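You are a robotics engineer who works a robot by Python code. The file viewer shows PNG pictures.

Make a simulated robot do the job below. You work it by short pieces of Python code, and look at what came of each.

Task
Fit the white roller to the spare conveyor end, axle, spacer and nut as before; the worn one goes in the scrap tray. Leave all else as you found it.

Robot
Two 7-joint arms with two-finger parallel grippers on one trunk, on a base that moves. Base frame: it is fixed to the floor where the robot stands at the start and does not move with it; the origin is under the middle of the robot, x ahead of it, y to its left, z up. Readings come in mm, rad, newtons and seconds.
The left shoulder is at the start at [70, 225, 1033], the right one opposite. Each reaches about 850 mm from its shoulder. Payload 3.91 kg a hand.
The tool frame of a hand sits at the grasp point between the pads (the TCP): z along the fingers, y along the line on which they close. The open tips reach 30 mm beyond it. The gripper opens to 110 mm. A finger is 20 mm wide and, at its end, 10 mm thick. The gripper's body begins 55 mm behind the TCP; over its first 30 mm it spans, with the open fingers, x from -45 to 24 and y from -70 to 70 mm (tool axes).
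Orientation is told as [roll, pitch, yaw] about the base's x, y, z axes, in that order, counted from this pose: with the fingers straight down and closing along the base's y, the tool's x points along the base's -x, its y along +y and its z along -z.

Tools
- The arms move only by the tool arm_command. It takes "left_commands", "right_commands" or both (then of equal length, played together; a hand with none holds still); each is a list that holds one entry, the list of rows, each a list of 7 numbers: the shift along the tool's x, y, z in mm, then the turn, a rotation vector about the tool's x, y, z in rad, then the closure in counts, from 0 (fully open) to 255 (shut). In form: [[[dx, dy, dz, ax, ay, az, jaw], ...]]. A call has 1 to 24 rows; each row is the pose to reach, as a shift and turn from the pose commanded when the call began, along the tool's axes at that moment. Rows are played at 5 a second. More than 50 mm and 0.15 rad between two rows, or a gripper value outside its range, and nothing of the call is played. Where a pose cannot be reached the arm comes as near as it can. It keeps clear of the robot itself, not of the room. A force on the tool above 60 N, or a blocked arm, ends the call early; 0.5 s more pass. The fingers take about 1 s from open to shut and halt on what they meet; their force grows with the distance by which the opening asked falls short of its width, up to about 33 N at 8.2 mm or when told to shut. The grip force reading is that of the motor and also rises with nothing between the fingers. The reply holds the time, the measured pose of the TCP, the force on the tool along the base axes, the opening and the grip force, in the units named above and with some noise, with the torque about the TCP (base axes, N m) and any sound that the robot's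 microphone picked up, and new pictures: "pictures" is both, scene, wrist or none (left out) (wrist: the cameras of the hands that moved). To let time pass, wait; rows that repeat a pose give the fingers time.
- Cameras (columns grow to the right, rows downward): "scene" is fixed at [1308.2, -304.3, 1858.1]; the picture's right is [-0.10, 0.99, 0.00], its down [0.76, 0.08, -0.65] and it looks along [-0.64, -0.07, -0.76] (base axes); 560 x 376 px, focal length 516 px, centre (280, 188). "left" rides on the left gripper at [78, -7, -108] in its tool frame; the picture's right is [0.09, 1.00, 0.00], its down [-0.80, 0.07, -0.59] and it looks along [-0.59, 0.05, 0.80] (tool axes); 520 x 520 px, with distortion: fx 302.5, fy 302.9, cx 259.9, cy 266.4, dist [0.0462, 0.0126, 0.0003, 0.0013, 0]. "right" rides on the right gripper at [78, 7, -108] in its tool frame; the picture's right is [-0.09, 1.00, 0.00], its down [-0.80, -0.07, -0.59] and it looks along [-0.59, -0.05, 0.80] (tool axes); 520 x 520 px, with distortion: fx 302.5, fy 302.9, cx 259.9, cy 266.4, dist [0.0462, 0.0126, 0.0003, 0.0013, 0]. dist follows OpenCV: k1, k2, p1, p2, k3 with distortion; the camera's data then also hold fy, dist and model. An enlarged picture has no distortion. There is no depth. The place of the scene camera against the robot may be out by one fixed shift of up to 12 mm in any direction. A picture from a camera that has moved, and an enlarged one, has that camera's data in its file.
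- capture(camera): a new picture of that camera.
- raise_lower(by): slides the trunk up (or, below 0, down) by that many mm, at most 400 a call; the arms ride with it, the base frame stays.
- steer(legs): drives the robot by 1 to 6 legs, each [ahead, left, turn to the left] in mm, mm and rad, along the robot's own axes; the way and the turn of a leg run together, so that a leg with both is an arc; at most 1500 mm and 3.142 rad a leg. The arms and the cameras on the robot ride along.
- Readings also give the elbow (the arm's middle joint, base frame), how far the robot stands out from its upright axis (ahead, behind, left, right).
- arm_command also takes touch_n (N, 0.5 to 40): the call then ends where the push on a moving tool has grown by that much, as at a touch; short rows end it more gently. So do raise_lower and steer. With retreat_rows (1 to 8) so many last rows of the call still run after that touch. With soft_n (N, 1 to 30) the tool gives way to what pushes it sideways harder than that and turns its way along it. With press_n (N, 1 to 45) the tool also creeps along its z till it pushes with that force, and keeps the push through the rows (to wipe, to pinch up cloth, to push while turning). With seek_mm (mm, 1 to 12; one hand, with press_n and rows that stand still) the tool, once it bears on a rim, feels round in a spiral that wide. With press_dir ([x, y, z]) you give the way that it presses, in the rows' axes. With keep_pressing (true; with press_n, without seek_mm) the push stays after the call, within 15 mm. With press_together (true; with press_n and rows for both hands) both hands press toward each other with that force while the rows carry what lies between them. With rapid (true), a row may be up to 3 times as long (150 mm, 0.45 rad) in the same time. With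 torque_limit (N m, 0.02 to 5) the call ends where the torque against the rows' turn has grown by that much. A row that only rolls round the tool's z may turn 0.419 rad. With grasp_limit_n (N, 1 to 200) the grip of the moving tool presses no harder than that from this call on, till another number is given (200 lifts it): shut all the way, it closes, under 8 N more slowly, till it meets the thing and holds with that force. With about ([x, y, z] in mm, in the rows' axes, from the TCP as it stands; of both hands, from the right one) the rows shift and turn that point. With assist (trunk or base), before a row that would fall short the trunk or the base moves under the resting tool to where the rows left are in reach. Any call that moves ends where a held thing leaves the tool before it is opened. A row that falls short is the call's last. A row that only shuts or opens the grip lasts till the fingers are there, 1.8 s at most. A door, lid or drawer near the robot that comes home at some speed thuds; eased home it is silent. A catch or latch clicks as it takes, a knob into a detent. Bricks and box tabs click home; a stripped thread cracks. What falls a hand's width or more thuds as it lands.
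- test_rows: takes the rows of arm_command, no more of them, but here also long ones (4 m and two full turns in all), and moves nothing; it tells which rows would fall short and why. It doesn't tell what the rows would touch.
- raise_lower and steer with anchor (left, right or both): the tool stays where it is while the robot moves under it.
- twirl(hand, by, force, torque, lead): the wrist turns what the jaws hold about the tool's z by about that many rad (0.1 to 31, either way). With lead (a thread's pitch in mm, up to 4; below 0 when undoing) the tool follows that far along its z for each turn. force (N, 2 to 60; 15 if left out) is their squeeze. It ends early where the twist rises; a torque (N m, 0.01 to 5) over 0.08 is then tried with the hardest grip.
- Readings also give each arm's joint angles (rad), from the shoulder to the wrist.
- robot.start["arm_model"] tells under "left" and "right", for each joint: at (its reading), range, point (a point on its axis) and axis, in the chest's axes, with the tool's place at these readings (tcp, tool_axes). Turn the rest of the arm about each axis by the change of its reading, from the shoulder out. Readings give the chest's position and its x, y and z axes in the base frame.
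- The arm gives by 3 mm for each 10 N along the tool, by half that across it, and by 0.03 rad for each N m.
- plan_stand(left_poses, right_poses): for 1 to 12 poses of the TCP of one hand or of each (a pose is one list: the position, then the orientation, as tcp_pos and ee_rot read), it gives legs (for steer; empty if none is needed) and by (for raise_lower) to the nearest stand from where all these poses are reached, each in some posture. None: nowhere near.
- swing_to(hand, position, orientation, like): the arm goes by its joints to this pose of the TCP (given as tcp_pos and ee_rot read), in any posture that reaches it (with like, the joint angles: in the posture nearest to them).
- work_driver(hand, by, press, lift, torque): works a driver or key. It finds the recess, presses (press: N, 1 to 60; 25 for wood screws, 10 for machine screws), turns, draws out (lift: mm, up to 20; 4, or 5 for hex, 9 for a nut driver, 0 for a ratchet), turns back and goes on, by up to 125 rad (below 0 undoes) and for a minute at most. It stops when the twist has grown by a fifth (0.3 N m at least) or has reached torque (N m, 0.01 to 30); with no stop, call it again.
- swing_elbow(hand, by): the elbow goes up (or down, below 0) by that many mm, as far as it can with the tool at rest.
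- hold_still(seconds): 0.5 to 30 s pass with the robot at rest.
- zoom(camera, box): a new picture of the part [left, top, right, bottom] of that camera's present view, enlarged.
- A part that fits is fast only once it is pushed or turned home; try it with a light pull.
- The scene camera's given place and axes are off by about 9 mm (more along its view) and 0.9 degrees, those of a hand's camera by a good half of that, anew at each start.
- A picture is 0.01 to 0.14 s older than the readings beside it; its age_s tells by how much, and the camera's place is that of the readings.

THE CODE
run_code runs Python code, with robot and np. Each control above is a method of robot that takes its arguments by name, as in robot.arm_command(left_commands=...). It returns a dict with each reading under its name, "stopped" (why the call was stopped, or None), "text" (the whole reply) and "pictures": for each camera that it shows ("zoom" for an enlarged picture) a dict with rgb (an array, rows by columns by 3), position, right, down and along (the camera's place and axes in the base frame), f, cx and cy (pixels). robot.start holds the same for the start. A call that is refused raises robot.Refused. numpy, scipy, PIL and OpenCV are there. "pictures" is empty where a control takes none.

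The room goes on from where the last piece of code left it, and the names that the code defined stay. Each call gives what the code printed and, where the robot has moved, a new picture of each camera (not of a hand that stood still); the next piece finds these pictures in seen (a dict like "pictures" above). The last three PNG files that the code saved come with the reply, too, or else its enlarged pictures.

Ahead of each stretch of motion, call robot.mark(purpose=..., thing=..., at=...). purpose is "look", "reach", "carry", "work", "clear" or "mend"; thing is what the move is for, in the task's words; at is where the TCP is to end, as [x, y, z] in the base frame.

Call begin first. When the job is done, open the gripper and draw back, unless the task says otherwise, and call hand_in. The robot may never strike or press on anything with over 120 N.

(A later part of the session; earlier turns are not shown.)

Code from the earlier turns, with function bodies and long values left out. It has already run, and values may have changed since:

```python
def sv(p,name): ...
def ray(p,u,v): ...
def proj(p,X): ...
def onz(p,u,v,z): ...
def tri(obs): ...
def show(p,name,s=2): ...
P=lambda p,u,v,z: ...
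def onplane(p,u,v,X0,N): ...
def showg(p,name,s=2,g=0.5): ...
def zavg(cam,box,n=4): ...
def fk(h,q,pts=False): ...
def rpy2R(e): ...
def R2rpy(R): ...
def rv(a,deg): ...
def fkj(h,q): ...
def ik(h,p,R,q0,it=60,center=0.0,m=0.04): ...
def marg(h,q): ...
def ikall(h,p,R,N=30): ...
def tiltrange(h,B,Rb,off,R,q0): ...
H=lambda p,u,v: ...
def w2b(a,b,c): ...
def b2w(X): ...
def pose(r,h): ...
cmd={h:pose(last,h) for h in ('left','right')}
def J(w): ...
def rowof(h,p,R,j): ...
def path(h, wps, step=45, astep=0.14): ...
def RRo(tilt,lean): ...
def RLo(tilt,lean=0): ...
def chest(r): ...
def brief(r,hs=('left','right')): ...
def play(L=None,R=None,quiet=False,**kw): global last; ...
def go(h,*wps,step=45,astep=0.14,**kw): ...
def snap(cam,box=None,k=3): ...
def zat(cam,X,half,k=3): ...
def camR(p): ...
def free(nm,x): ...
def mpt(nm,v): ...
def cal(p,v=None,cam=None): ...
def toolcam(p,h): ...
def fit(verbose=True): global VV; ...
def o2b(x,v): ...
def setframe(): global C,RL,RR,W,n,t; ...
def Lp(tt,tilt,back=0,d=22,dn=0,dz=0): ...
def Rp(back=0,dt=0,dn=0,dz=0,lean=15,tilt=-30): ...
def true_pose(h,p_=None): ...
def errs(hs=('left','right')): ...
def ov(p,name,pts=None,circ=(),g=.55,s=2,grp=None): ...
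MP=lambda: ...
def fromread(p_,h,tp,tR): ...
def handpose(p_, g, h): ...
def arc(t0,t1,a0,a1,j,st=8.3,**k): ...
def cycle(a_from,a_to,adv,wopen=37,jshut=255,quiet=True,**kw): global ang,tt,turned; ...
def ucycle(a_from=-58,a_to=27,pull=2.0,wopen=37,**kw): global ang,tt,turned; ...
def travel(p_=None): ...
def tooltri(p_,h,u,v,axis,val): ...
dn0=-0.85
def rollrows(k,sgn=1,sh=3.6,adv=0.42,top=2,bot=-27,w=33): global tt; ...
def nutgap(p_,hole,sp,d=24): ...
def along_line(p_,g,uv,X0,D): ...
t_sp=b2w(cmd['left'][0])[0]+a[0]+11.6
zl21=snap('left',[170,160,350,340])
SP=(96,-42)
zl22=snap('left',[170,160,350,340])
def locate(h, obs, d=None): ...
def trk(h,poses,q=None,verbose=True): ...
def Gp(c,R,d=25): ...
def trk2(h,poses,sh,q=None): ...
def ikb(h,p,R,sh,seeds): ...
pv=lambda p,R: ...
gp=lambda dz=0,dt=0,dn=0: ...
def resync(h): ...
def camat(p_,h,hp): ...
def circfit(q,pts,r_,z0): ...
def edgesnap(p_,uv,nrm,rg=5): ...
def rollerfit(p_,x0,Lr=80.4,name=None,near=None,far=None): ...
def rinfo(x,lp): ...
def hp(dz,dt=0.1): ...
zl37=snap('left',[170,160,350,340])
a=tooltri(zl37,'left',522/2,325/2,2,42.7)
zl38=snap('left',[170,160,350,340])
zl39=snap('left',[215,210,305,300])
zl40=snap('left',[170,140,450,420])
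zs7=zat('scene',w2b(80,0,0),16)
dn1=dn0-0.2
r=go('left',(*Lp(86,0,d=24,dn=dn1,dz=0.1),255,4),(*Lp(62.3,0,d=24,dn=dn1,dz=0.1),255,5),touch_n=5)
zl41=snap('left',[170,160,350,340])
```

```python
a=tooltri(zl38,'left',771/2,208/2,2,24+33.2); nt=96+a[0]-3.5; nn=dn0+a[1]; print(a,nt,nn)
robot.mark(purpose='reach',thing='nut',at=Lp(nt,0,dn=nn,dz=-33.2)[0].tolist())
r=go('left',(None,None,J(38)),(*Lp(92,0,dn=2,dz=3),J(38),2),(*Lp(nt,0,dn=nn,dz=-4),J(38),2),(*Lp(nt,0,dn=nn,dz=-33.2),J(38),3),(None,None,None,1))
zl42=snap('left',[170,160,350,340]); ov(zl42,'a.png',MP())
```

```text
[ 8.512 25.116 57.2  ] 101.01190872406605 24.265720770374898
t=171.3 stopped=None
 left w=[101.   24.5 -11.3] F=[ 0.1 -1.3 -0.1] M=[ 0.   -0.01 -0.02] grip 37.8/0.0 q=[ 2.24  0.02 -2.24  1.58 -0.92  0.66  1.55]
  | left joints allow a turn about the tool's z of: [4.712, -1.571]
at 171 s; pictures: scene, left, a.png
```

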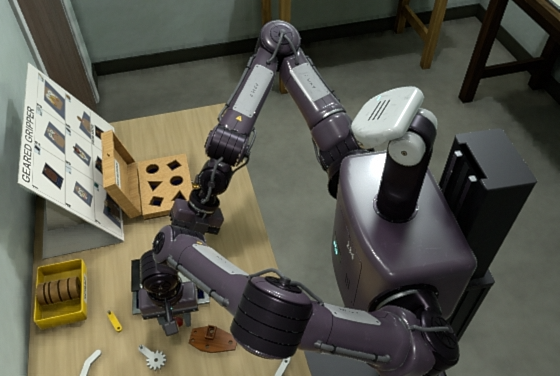

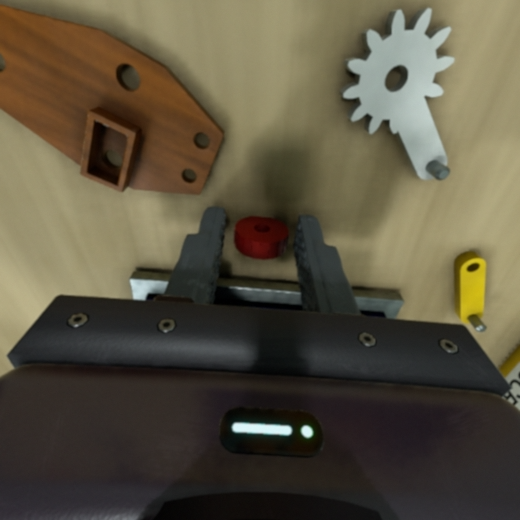

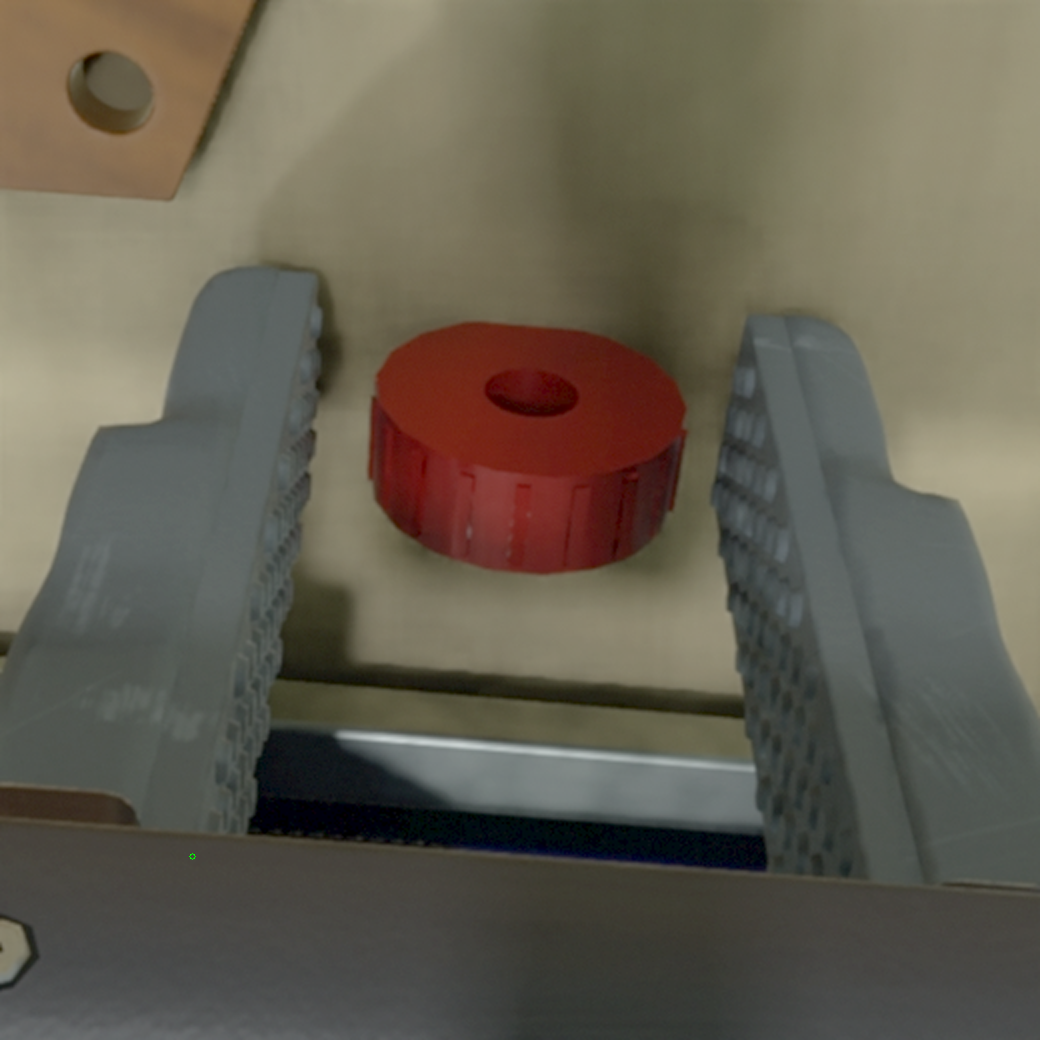

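```python
r=go('left',(*Lp(nt,0,dn=nn+0.4,dz=-33.2),255),(None,None,255,1),quiet=True); brief(r,('left',))
robot.mark(purpose='carry',thing='nut',at=Lp(77.5,0,dn=dn1)[0].tolist())
r=go('left',(*Lp(nt,0,dn=nn-2,dz=-18),255,2),(*Lp(98,0,dn=7,dz=-2),255),(*Lp(96,0,dn=dn1),255,2),(None,None,None,1)); errs()
zl43=snap('left',[170,160,350,340]); ov(zl43,'a.png',MP()); zl44=snap('left',[170,140,450,420]); ov(zl44,'b.png',MP())
```

```text
t=172.5 stopped=None
 left w=[101.1  24.7 -11. ] F=[-0.1  0.3  0.2] M=[ 0.02 -0.04 -0.02] grip 25.0/33.4 q=[ 2.24  0.02 -2.24  1.58 -0.92  0.66  1.55]
  | left joints allow a turn about the tool's z of: [4.712, -1.571]
t=173.8 stopped=None
 left w=[96.1 -0.5 22.5] F=[ 0.2 -0.9 -0.4] M=[-0.01 -0.04 -0.03] grip 25.0/33.4 q=[ 2.32  0.06 -2.17  1.66 -0.97  0.69  1.58]
  | left joints allow a turn about the tool's z of: [4.887, -1.571]
left read-cmd [0.11 0.59 0.5 ] [-0.004  0.003 -0.001] cam-cmd [ 0.16  1.86 -0.5 ] [-0.004  0.006 -0.003]
right read-cmd [ 0.35 -1.62  0.97] [-0.002 -0.002 -0.002] cam-cmd [ 0.03 -1.71  1.88] [-0.003 -0.004 -0.001]
at 174 s; pictures: scene, left, a.png, b.png
```

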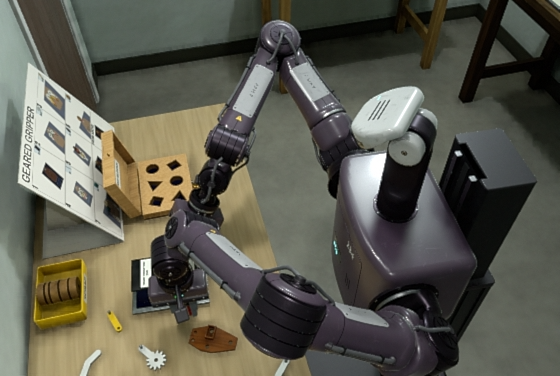

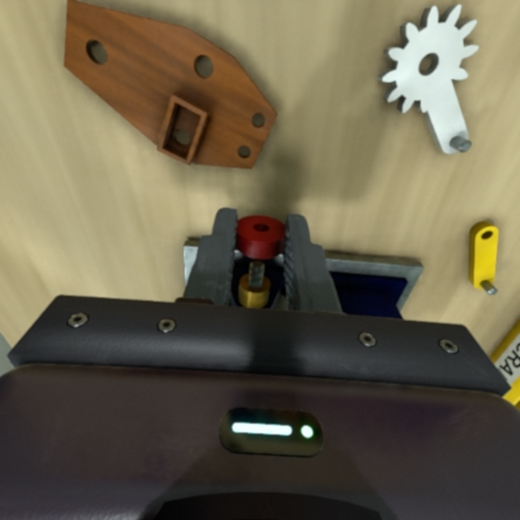

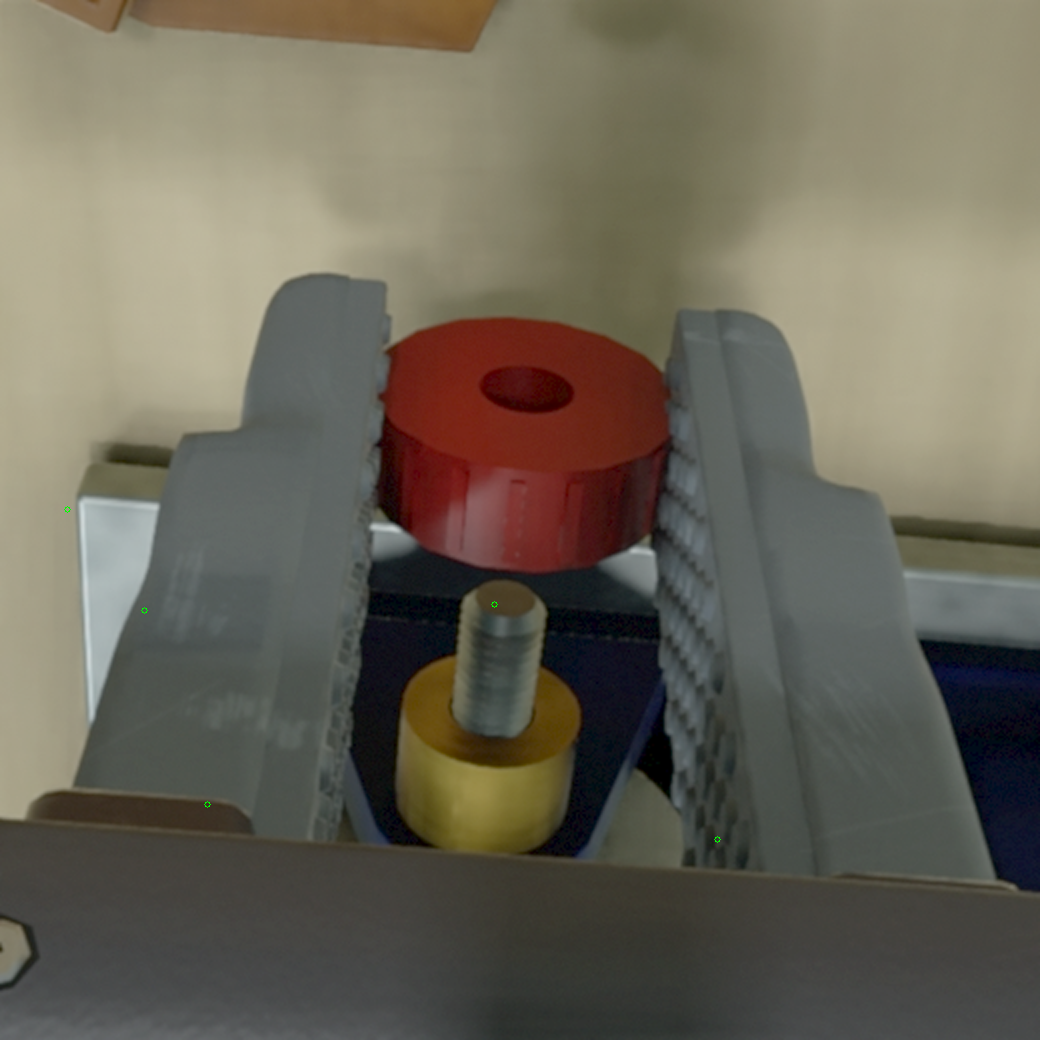

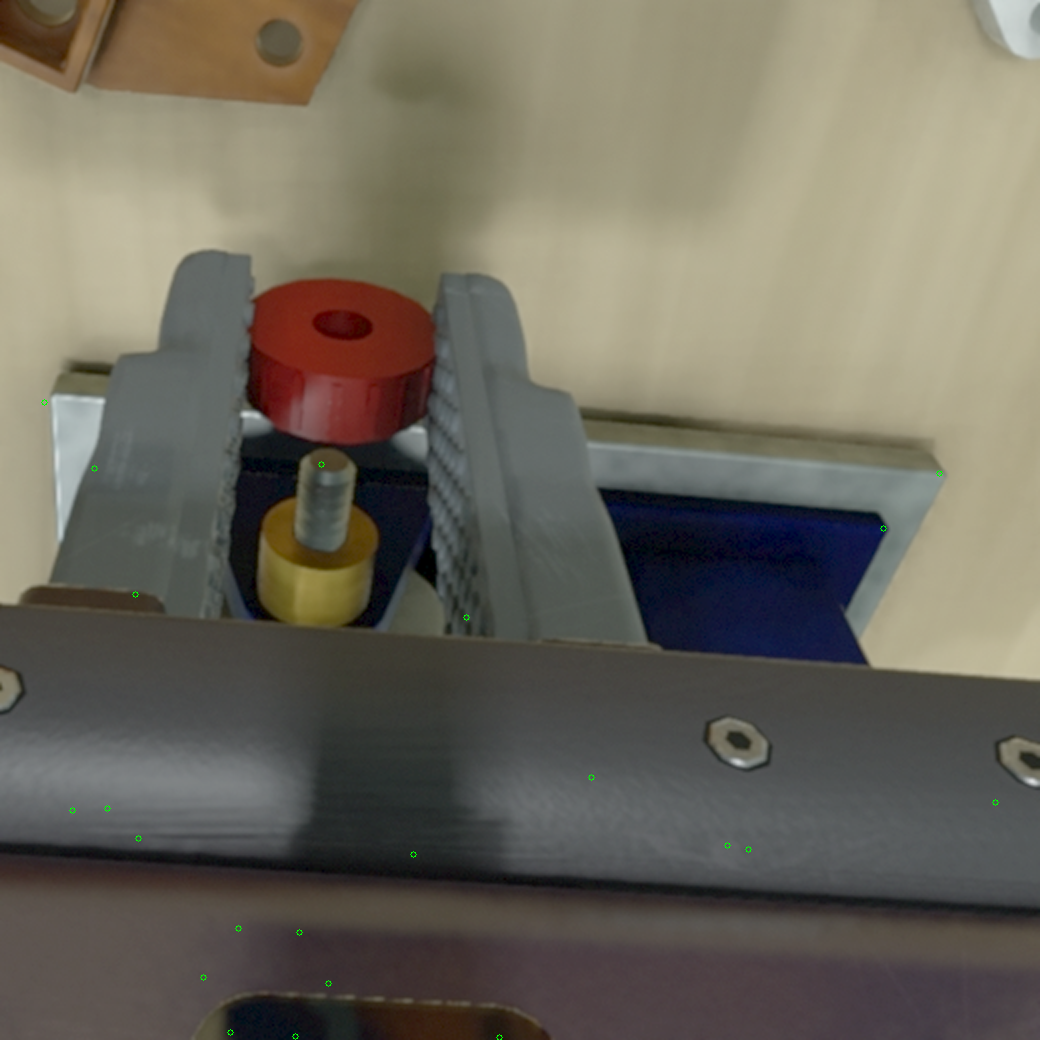

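```python
a=tooltri(zl43,'left',505/2,599/2,2,22); b=tooltri(zl43,'left',527/2,389/2,2,22); print(a,b)
dn2=dn1+a[1]-b[1]
r=go('left',(*Lp(90,0,dn=dn2),255,2),(*Lp(83,0,dn=dn2),255,3),touch_n=4)
if not r['stopped']:
    robot.mark(purpose='work',thing='nut',at=Lp(73,0,dn=dn2)[0].tolist())
    r=play(L=arc(83,77.2,0,18,255,st=4.6,dn=dn2)+[(*Lp(77.2,18,dn=dn2),255)]*2); brief(r,('right',))
zl45=snap('left',[170,160,350,340]); ov(zl45,'a.png',MP())
```

```text
[-18.971   0.152  22.   ] [ 4.282 -0.059 22.   ]
resync left 3.4 0.004
t=175.4 stopped=stopped in row 5 (left hand): the force on the tool changed by as much as was asked; the commanded pose now lies on the row's line, as far along as the tool got
 left w=[86.3 -1.  21.4] F=[-0.6 -0.3  2.1] M=[ 0.02 -0.03 -0.03] grip 25.0/33.3 q=[ 2.32  0.03 -2.17  1.64 -0.95  0.71  1.6 ]
  | left joints allow a turn about the tool's z of: [4.887, -1.571]
  | stopped in row 5 (left hand): the force on the tool changed by as much as was asked; the commanded pose now lies on the row's line, as far along as the tool got
at 175 s; pictures: scene, left, a.png
```

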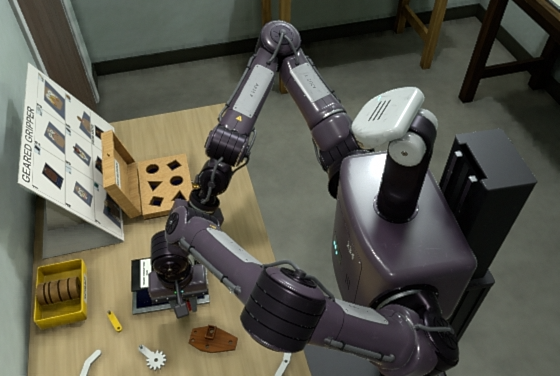

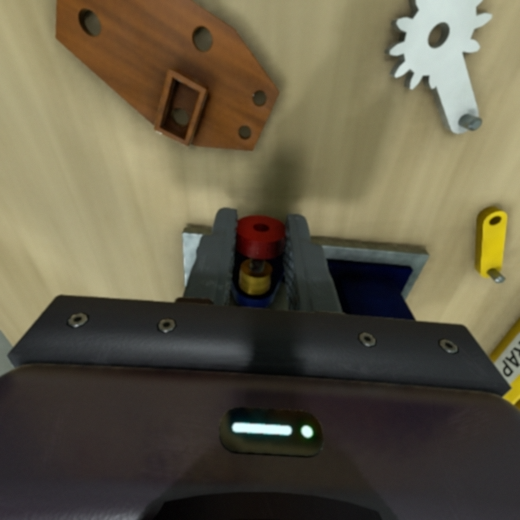

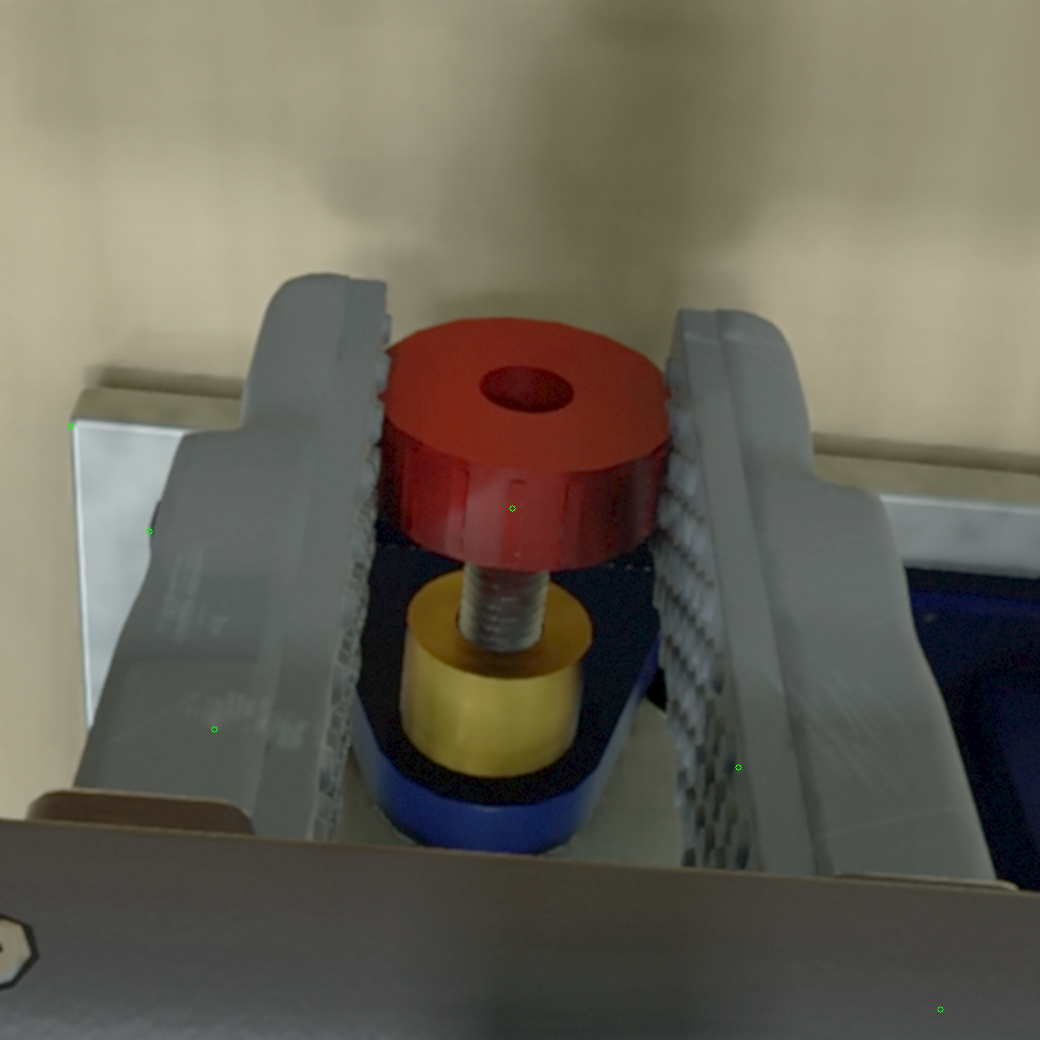

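```python
cmd['left']=Lp(85.5,0,dn=dn2); dz2=0.7
r=go('left',(*Lp(85.5,0,dn=dn2,dz=dz2),255),(*Lp(81.5,0,dn=dn2,dz=dz2),255,3),touch_n=5)
if not r['stopped']:
    robot.mark(purpose='work',thing='nut',at=Lp(73,0,dn=dn2)[0].tolist())
    r=play(L=arc(81.5,77.2,0,18,255,st=4.6,dn=dn2,dz=dz2)+[(*Lp(77.2,18,dn=dn2,dz=dz2),255)]*2); brief(r,('right',))
zl45=snap('left',[170,160,350,340]); ov(zl45,'a.png',MP())
```

```text
t=177.0 stopped=None
 left w=[82.  -1.2 23.3] F=[-0.3  0.6 -0.3] M=[ 0.02 -0.03  0.  ] grip 25.0/33.3 q=[ 2.32  0.02 -2.17  1.62 -0.96  0.71  1.6 ]
  | left joints allow a turn about the tool's z of: [4.887, -1.571]
t=178.4 stopped=None
 left w=[78.7  5.8 22.2] F=[ 0.7 -0.7 -1.8] M=[-0.02  0.    0.02] grip 25.0/33.3 q=[ 2.23 -0.11 -2.29  1.33 -1.    1.12  1.41]
  | left joints allow a turn about the tool's z of: [4.887, -1.92]
t=178.4 stopped=None
 right w=[-69.8 -10.   16.6] F=[0.1 0.4 0.5] M=[-0.02  0.02 -0.02] grip 23.1/33.1 q=[-0.63  2.1   0.73  2.34 -0.85 -0.06  1.14]
  | left joints allow a turn about the tool's z of: [4.887, -1.92]
at 178 s; pictures: scene, left, a.png
```

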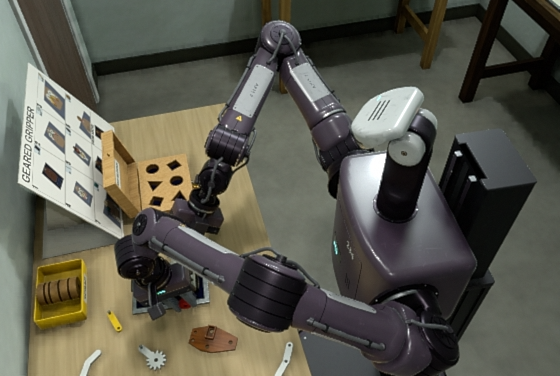

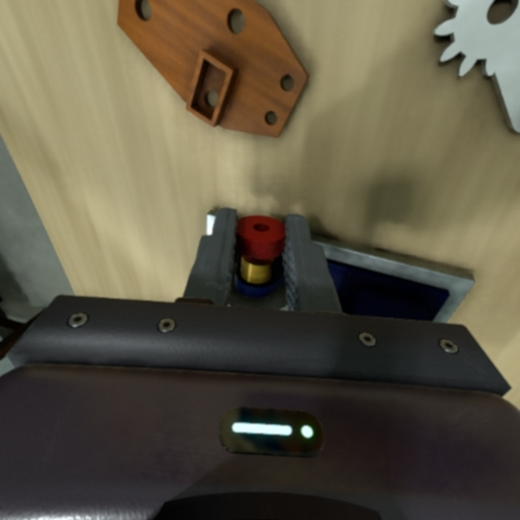

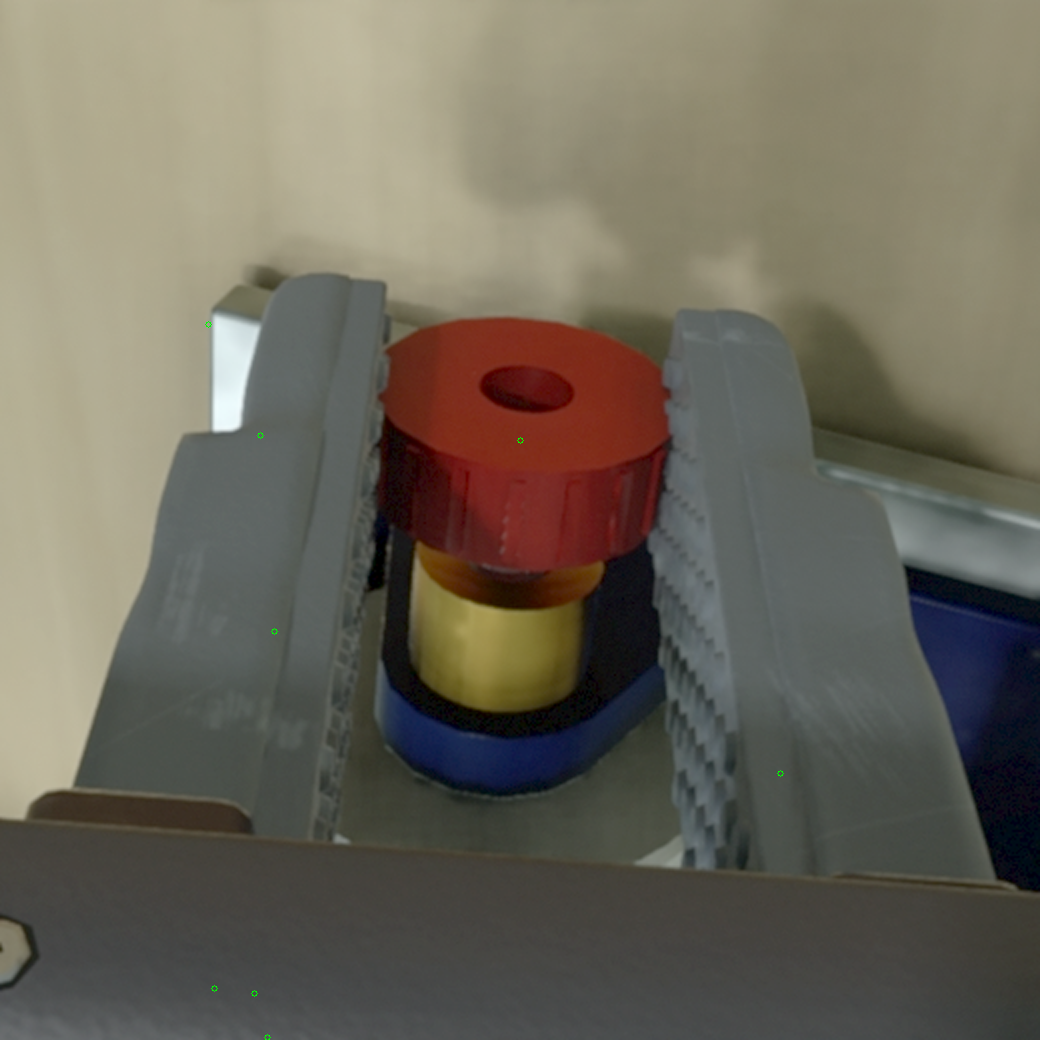

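```python
dz2=0.4
r=play(L=[(*Lp(76.2,14,dn=dn2,dz=dz2),255)]+arc(76.2,75.8,14,-57,255,dn=dn2,dz=dz2)+[(*Lp(75.8,-57,dn=dn2,dz=dz2),255)],torque_limit=0.6); brief(r,('right',))
zl46=snap('left',[170,160,350,340]); ov(zl46,'a.png',MP())
```

```text
t=181.2 stopped=None
 left w=[ 77.6 -18.5  13.5] F=[-0.6 -0.2  0.2] M=[ 0.03 -0.   -0.02] grip 25.0/33.1 q=[ 2.37 -0.24 -2.07  2.12 -1.28 -0.4   2.35]
  | left joints allow a turn about the tool's z of: [0.0, -0.698]
t=181.2 stopped=None
 right w=[-69.8 -10.6  15. ] F=[ 1.1 -0.5 -0.4] M=[-0.02 -0.07  0.01] grip 23.1/33.1 q=[-0.63  2.1   0.73  2.34 -0.84 -0.06  1.14]
  | left joints allow a turn about the tool's z of: [0.0, -0.698]
at 181 s; pictures: scene, left, a.png
```

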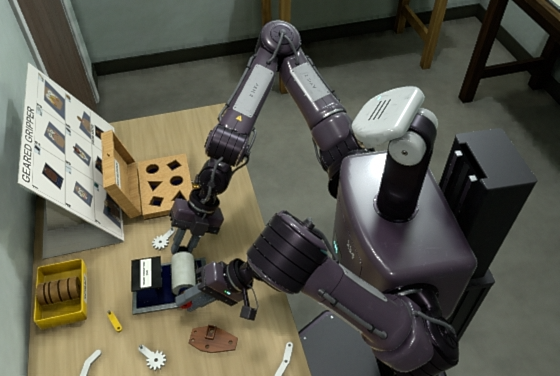

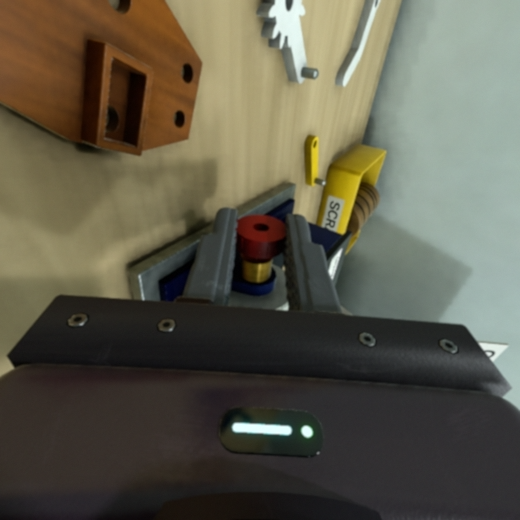

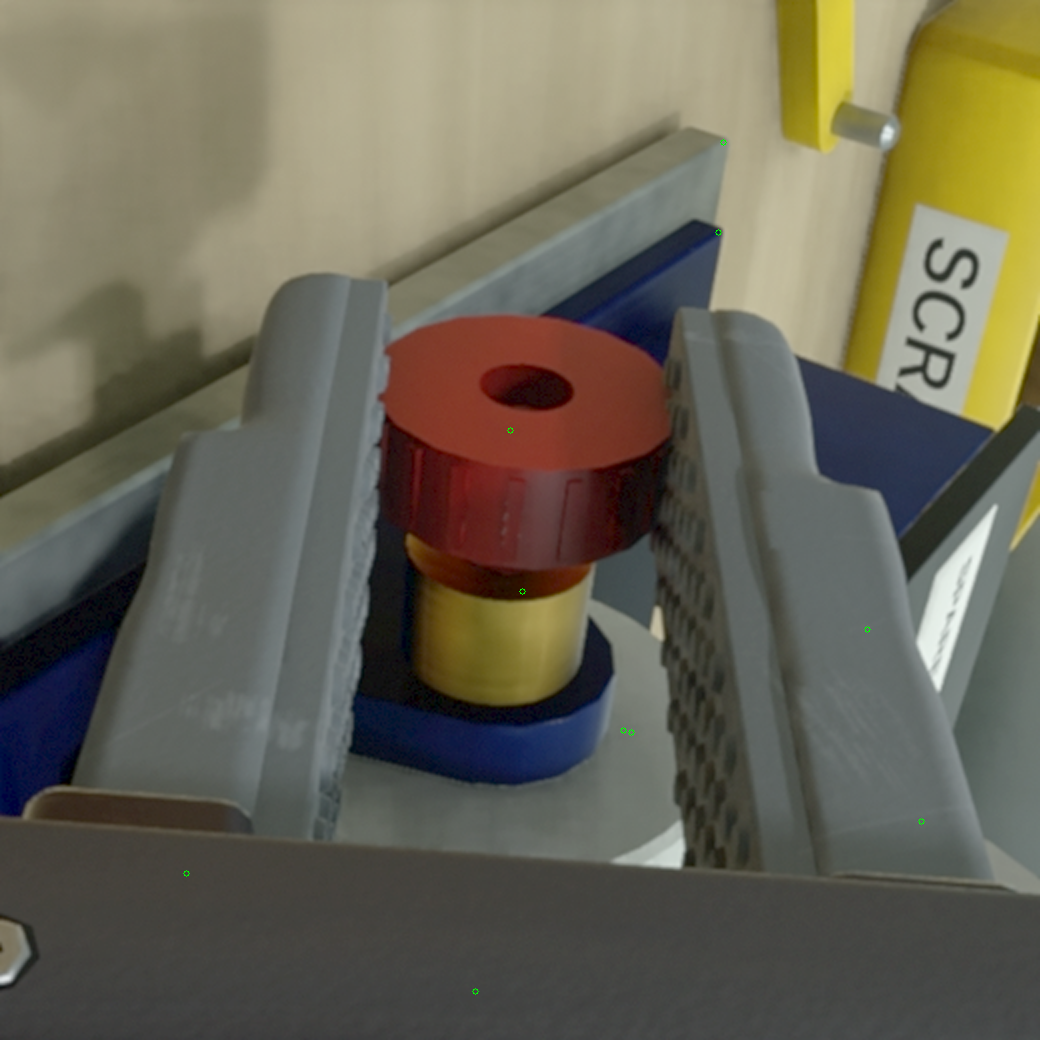

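```python
K=dict(dn=dn2,dz=dz2)
rows=[(*Lp(75.8,-57,**K),J(37))]+arc(75.8,76.2,-57,20,J(37),st=8.56,**K)+[(*Lp(76.2,20,**K),255),(*Lp(74.4,14,**K),255)]+arc(74.4,73.4,14,-57,255,**K)+[(*Lp(73.4,-57,**K),255)]*2
r=play(L=rows); brief(r,('right',))
zl47=snap('left',[170,160,350,340]); ov(zl47,'a.png',MP()); zr14=snap('right',[170,160,350,340]); showg(zr14,'b.png')
```

```text
t=187.0 stopped=None
 left w=[ 77.1 -18.6  13.2] F=[3.4 0.8 0. ] M=[-0.01  0.01  0.13] grip 26.5/32.7 q=[ 2.35 -0.23 -2.06  2.12 -1.3  -0.42  2.35]
  | left joints allow a turn about the tool's z of: [0.0, -0.698]
t=187.0 stopped=None
 right w=[-70.1 -10.5  15.1] F=[-4.5 -0.6 -0.2] M=[0.05 0.02 0.  ] grip 23.1/32.5 q=[-0.63  2.1   0.73  2.34 -0.84 -0.06  1.14]
  | left joints allow a turn about the tool's z of: [0.0, -0.698]
at 187 s; pictures: scene, a.png, b.png
```

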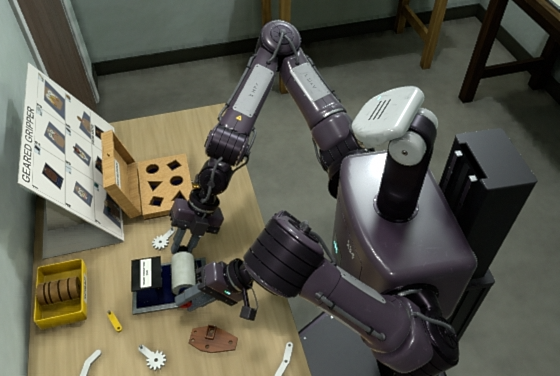

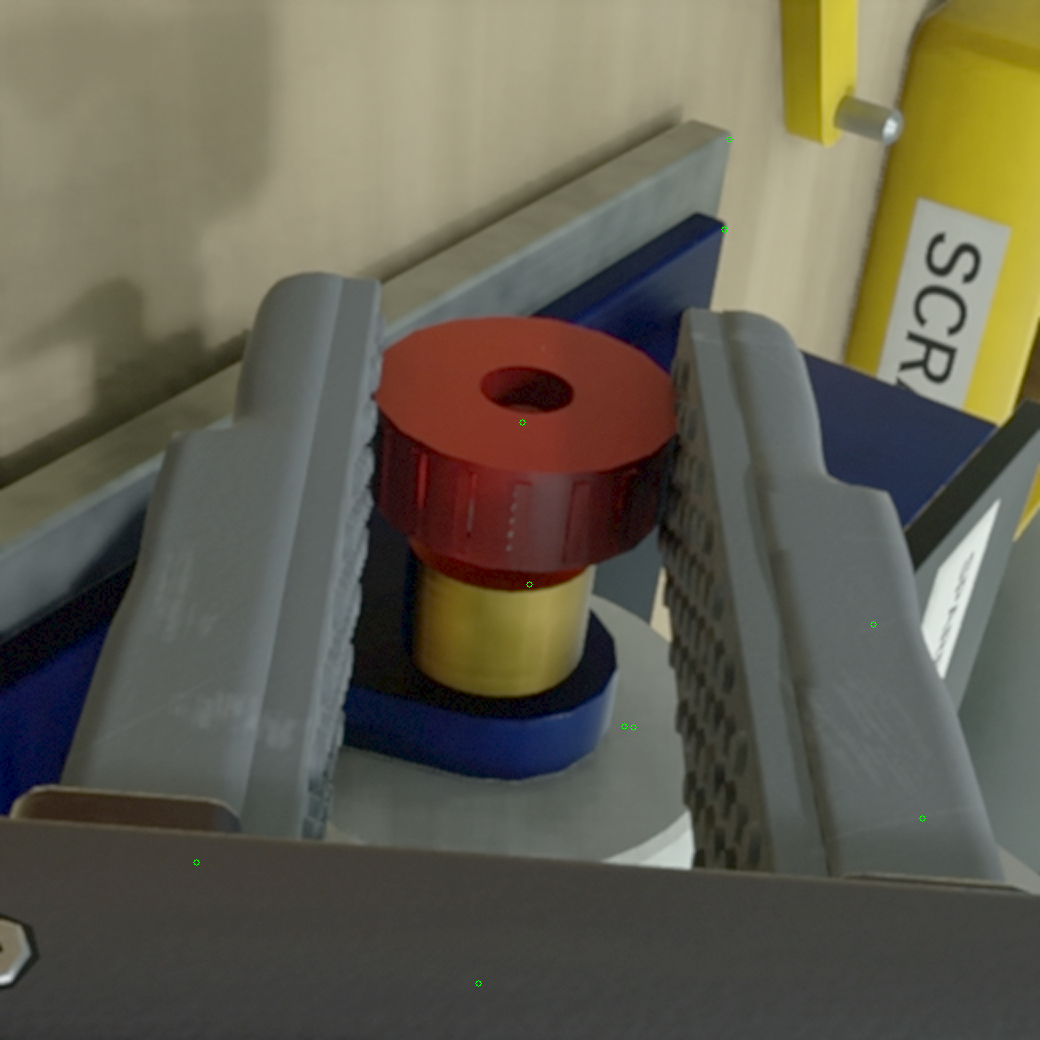

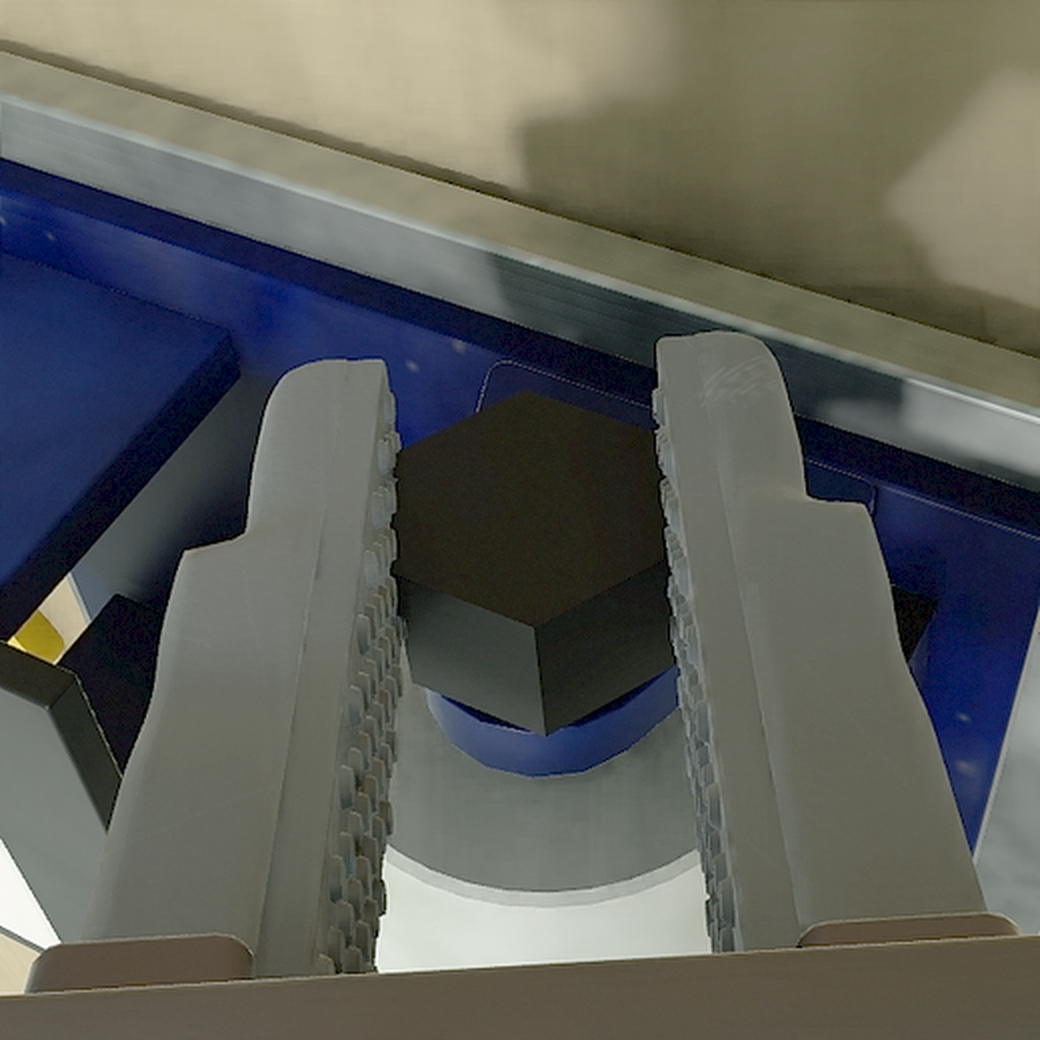

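```python
dn0=dn2; tt=76.5
rows=[(*Lp(75.3,-57,**K),J(35))]+arc(75.5,76.5,-57,0,J(35),back=2,dn=dn0); rows[-1]=(*rows[-1][:2],J(32))
r=play(L=rows)
zl48=snap('left',[170,160,350,340]); ov(zl48,'a.png',MP())
```

```text
t=189.0 stopped=None
 left w=[78.2 -2.  24.6] F=[-0.5  0.8 -0.6] M=[ 0.    0.   -0.01] grip 32.6/0.1 q=[ 2.2   0.06 -2.02  1.58 -1.16  0.62  1.5 ]
  | left joints allow a turn about the tool's z of: [4.887, -1.571]
at 189 s; pictures: scene, left, a.png
```

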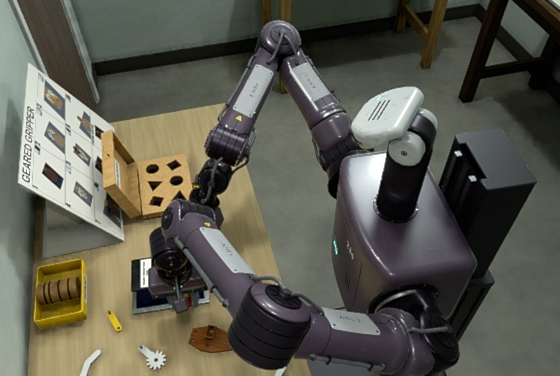

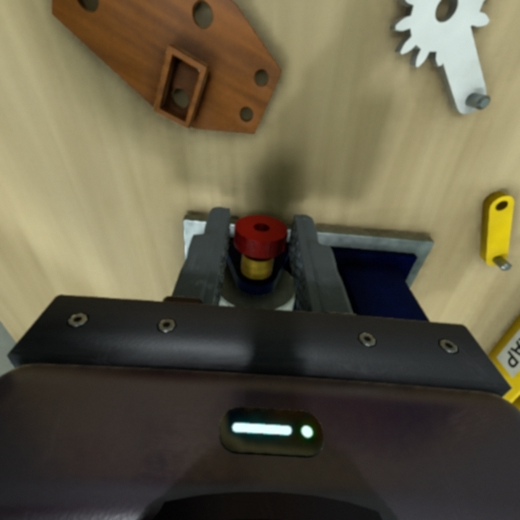

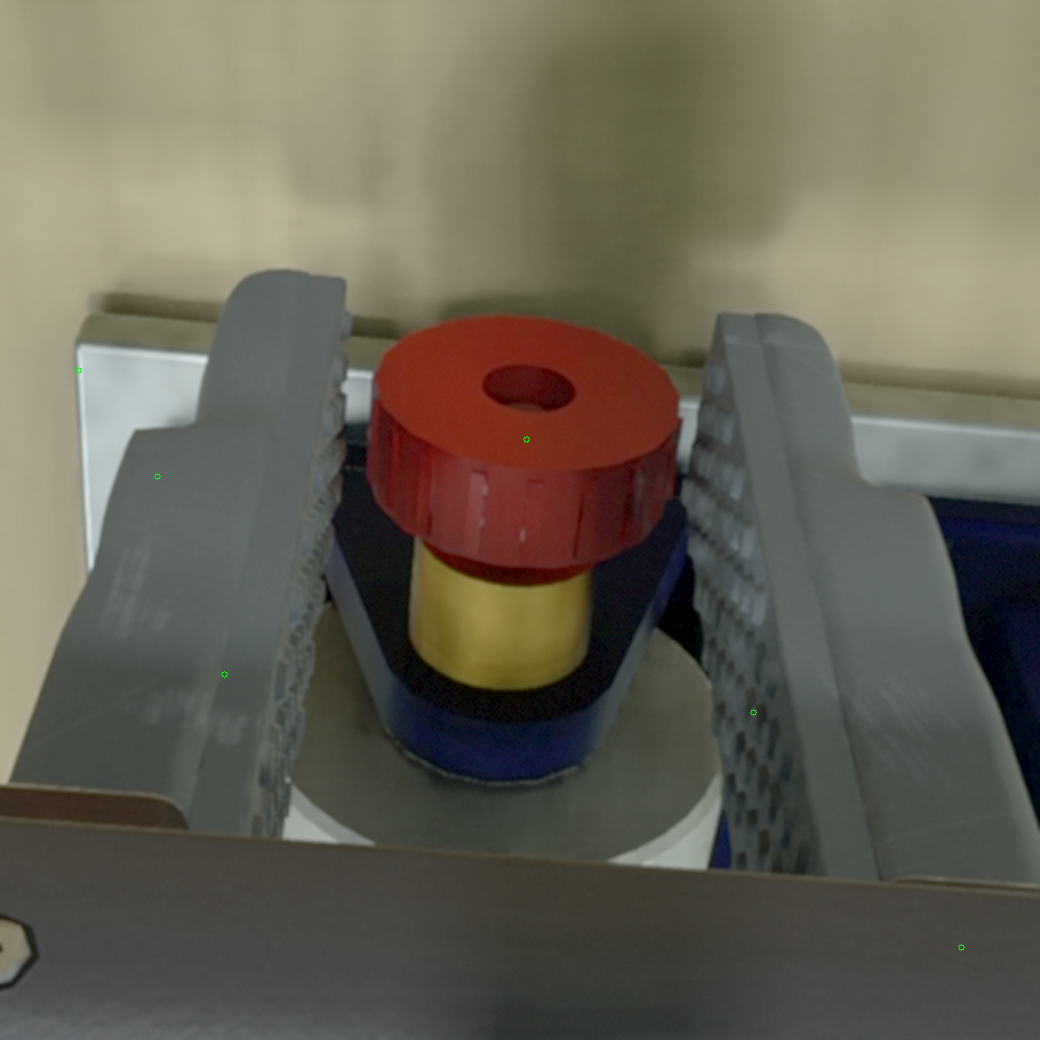

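```python
dn0=dn2+0.2
r=play(L=rollrows(3,sgn=-1,sh=5.0,adv=0.4,w=32)); brief(r,('right',))
zl49=snap('left',[170,160,350,340]); ov(zl49,'a.png',MP())
```

```text
t=194.2 stopped=None
 left w=[76.8 -4.9 24.3] F=[-0.4  3.1 -2.1] M=[-0.05  0.03 -0.01] grip 32.7/1.5 q=[ 2.21  0.06 -2.02  1.6  -1.14  0.62  1.52]
  | left joints allow a turn about the tool's z of: [5.061, -1.571]
t=194.2 stopped=None
 right w=[-69.4 -10.4  15.2] F=[ 0.9 -0.   1.1] M=[-0.01 -0.07  0.03] grip 23.1/33.0 q=[-0.63  2.1   0.73  2.34 -0.84 -0.06  1.14]
  | left joints allow a turn about the tool's z of: [5.061, -1.571]
at 194 s; pictures: scene, left, a.png
```

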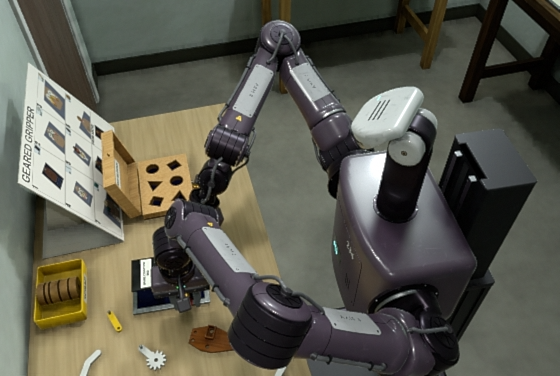

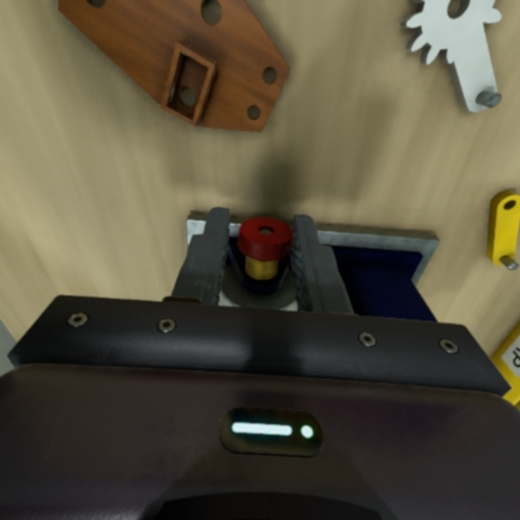

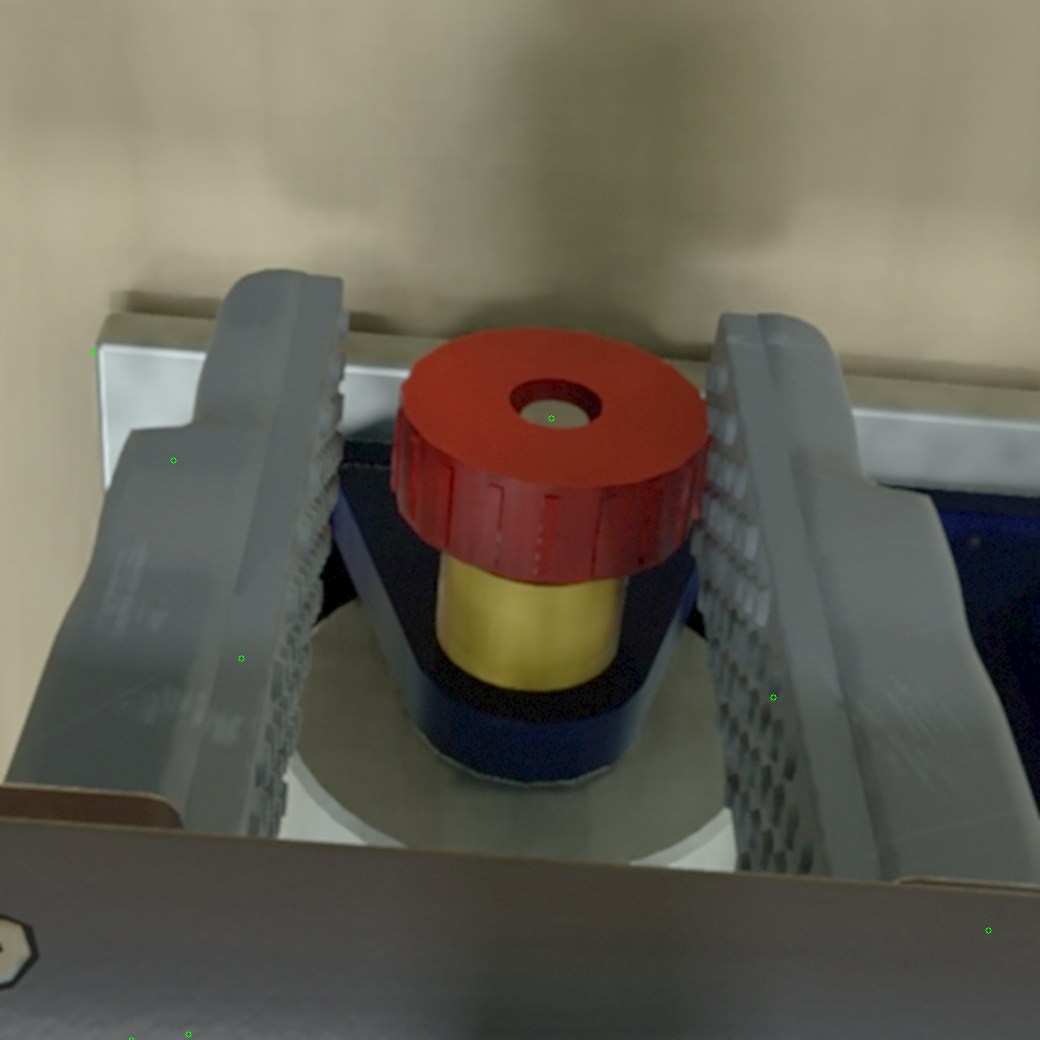

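```python
r=play(L=rollrows(3,sgn=-1,sh=5.0,adv=0.25,w=32)); brief(r,('right',))
zl50=snap('left',[170,160,350,340]); ov(zl50,'a.png',MP()); zr14=snap('right',[170,160,350,340]); showg(zr14,'b.png'); print(tt)
```

```text
t=199.4 stopped=None
 left w=[74.8 -4.4 23.9] F=[ 0.4  3.8 -1.7] M=[-0.02  0.05  0.03] grip 32.7/2.2 q=[ 2.2   0.06 -2.01  1.59 -1.16  0.61  1.52]
  | left joints allow a turn about the tool's z of: [5.061, -1.571]
t=199.4 stopped=None
 right w=[-69.5 -10.3  15.2] F=[-1.2 -2.6  0.5] M=[-0.03 -0.04  0.09] grip 23.1/32.9 q=[-0.63  2.1   0.73  2.34 -0.84 -0.07  1.14]
  | left joints allow a turn about the tool's z of: [5.061, -1.571]
72.59999999999997
at 199 s; pictures: scene, a.png, b.png
```

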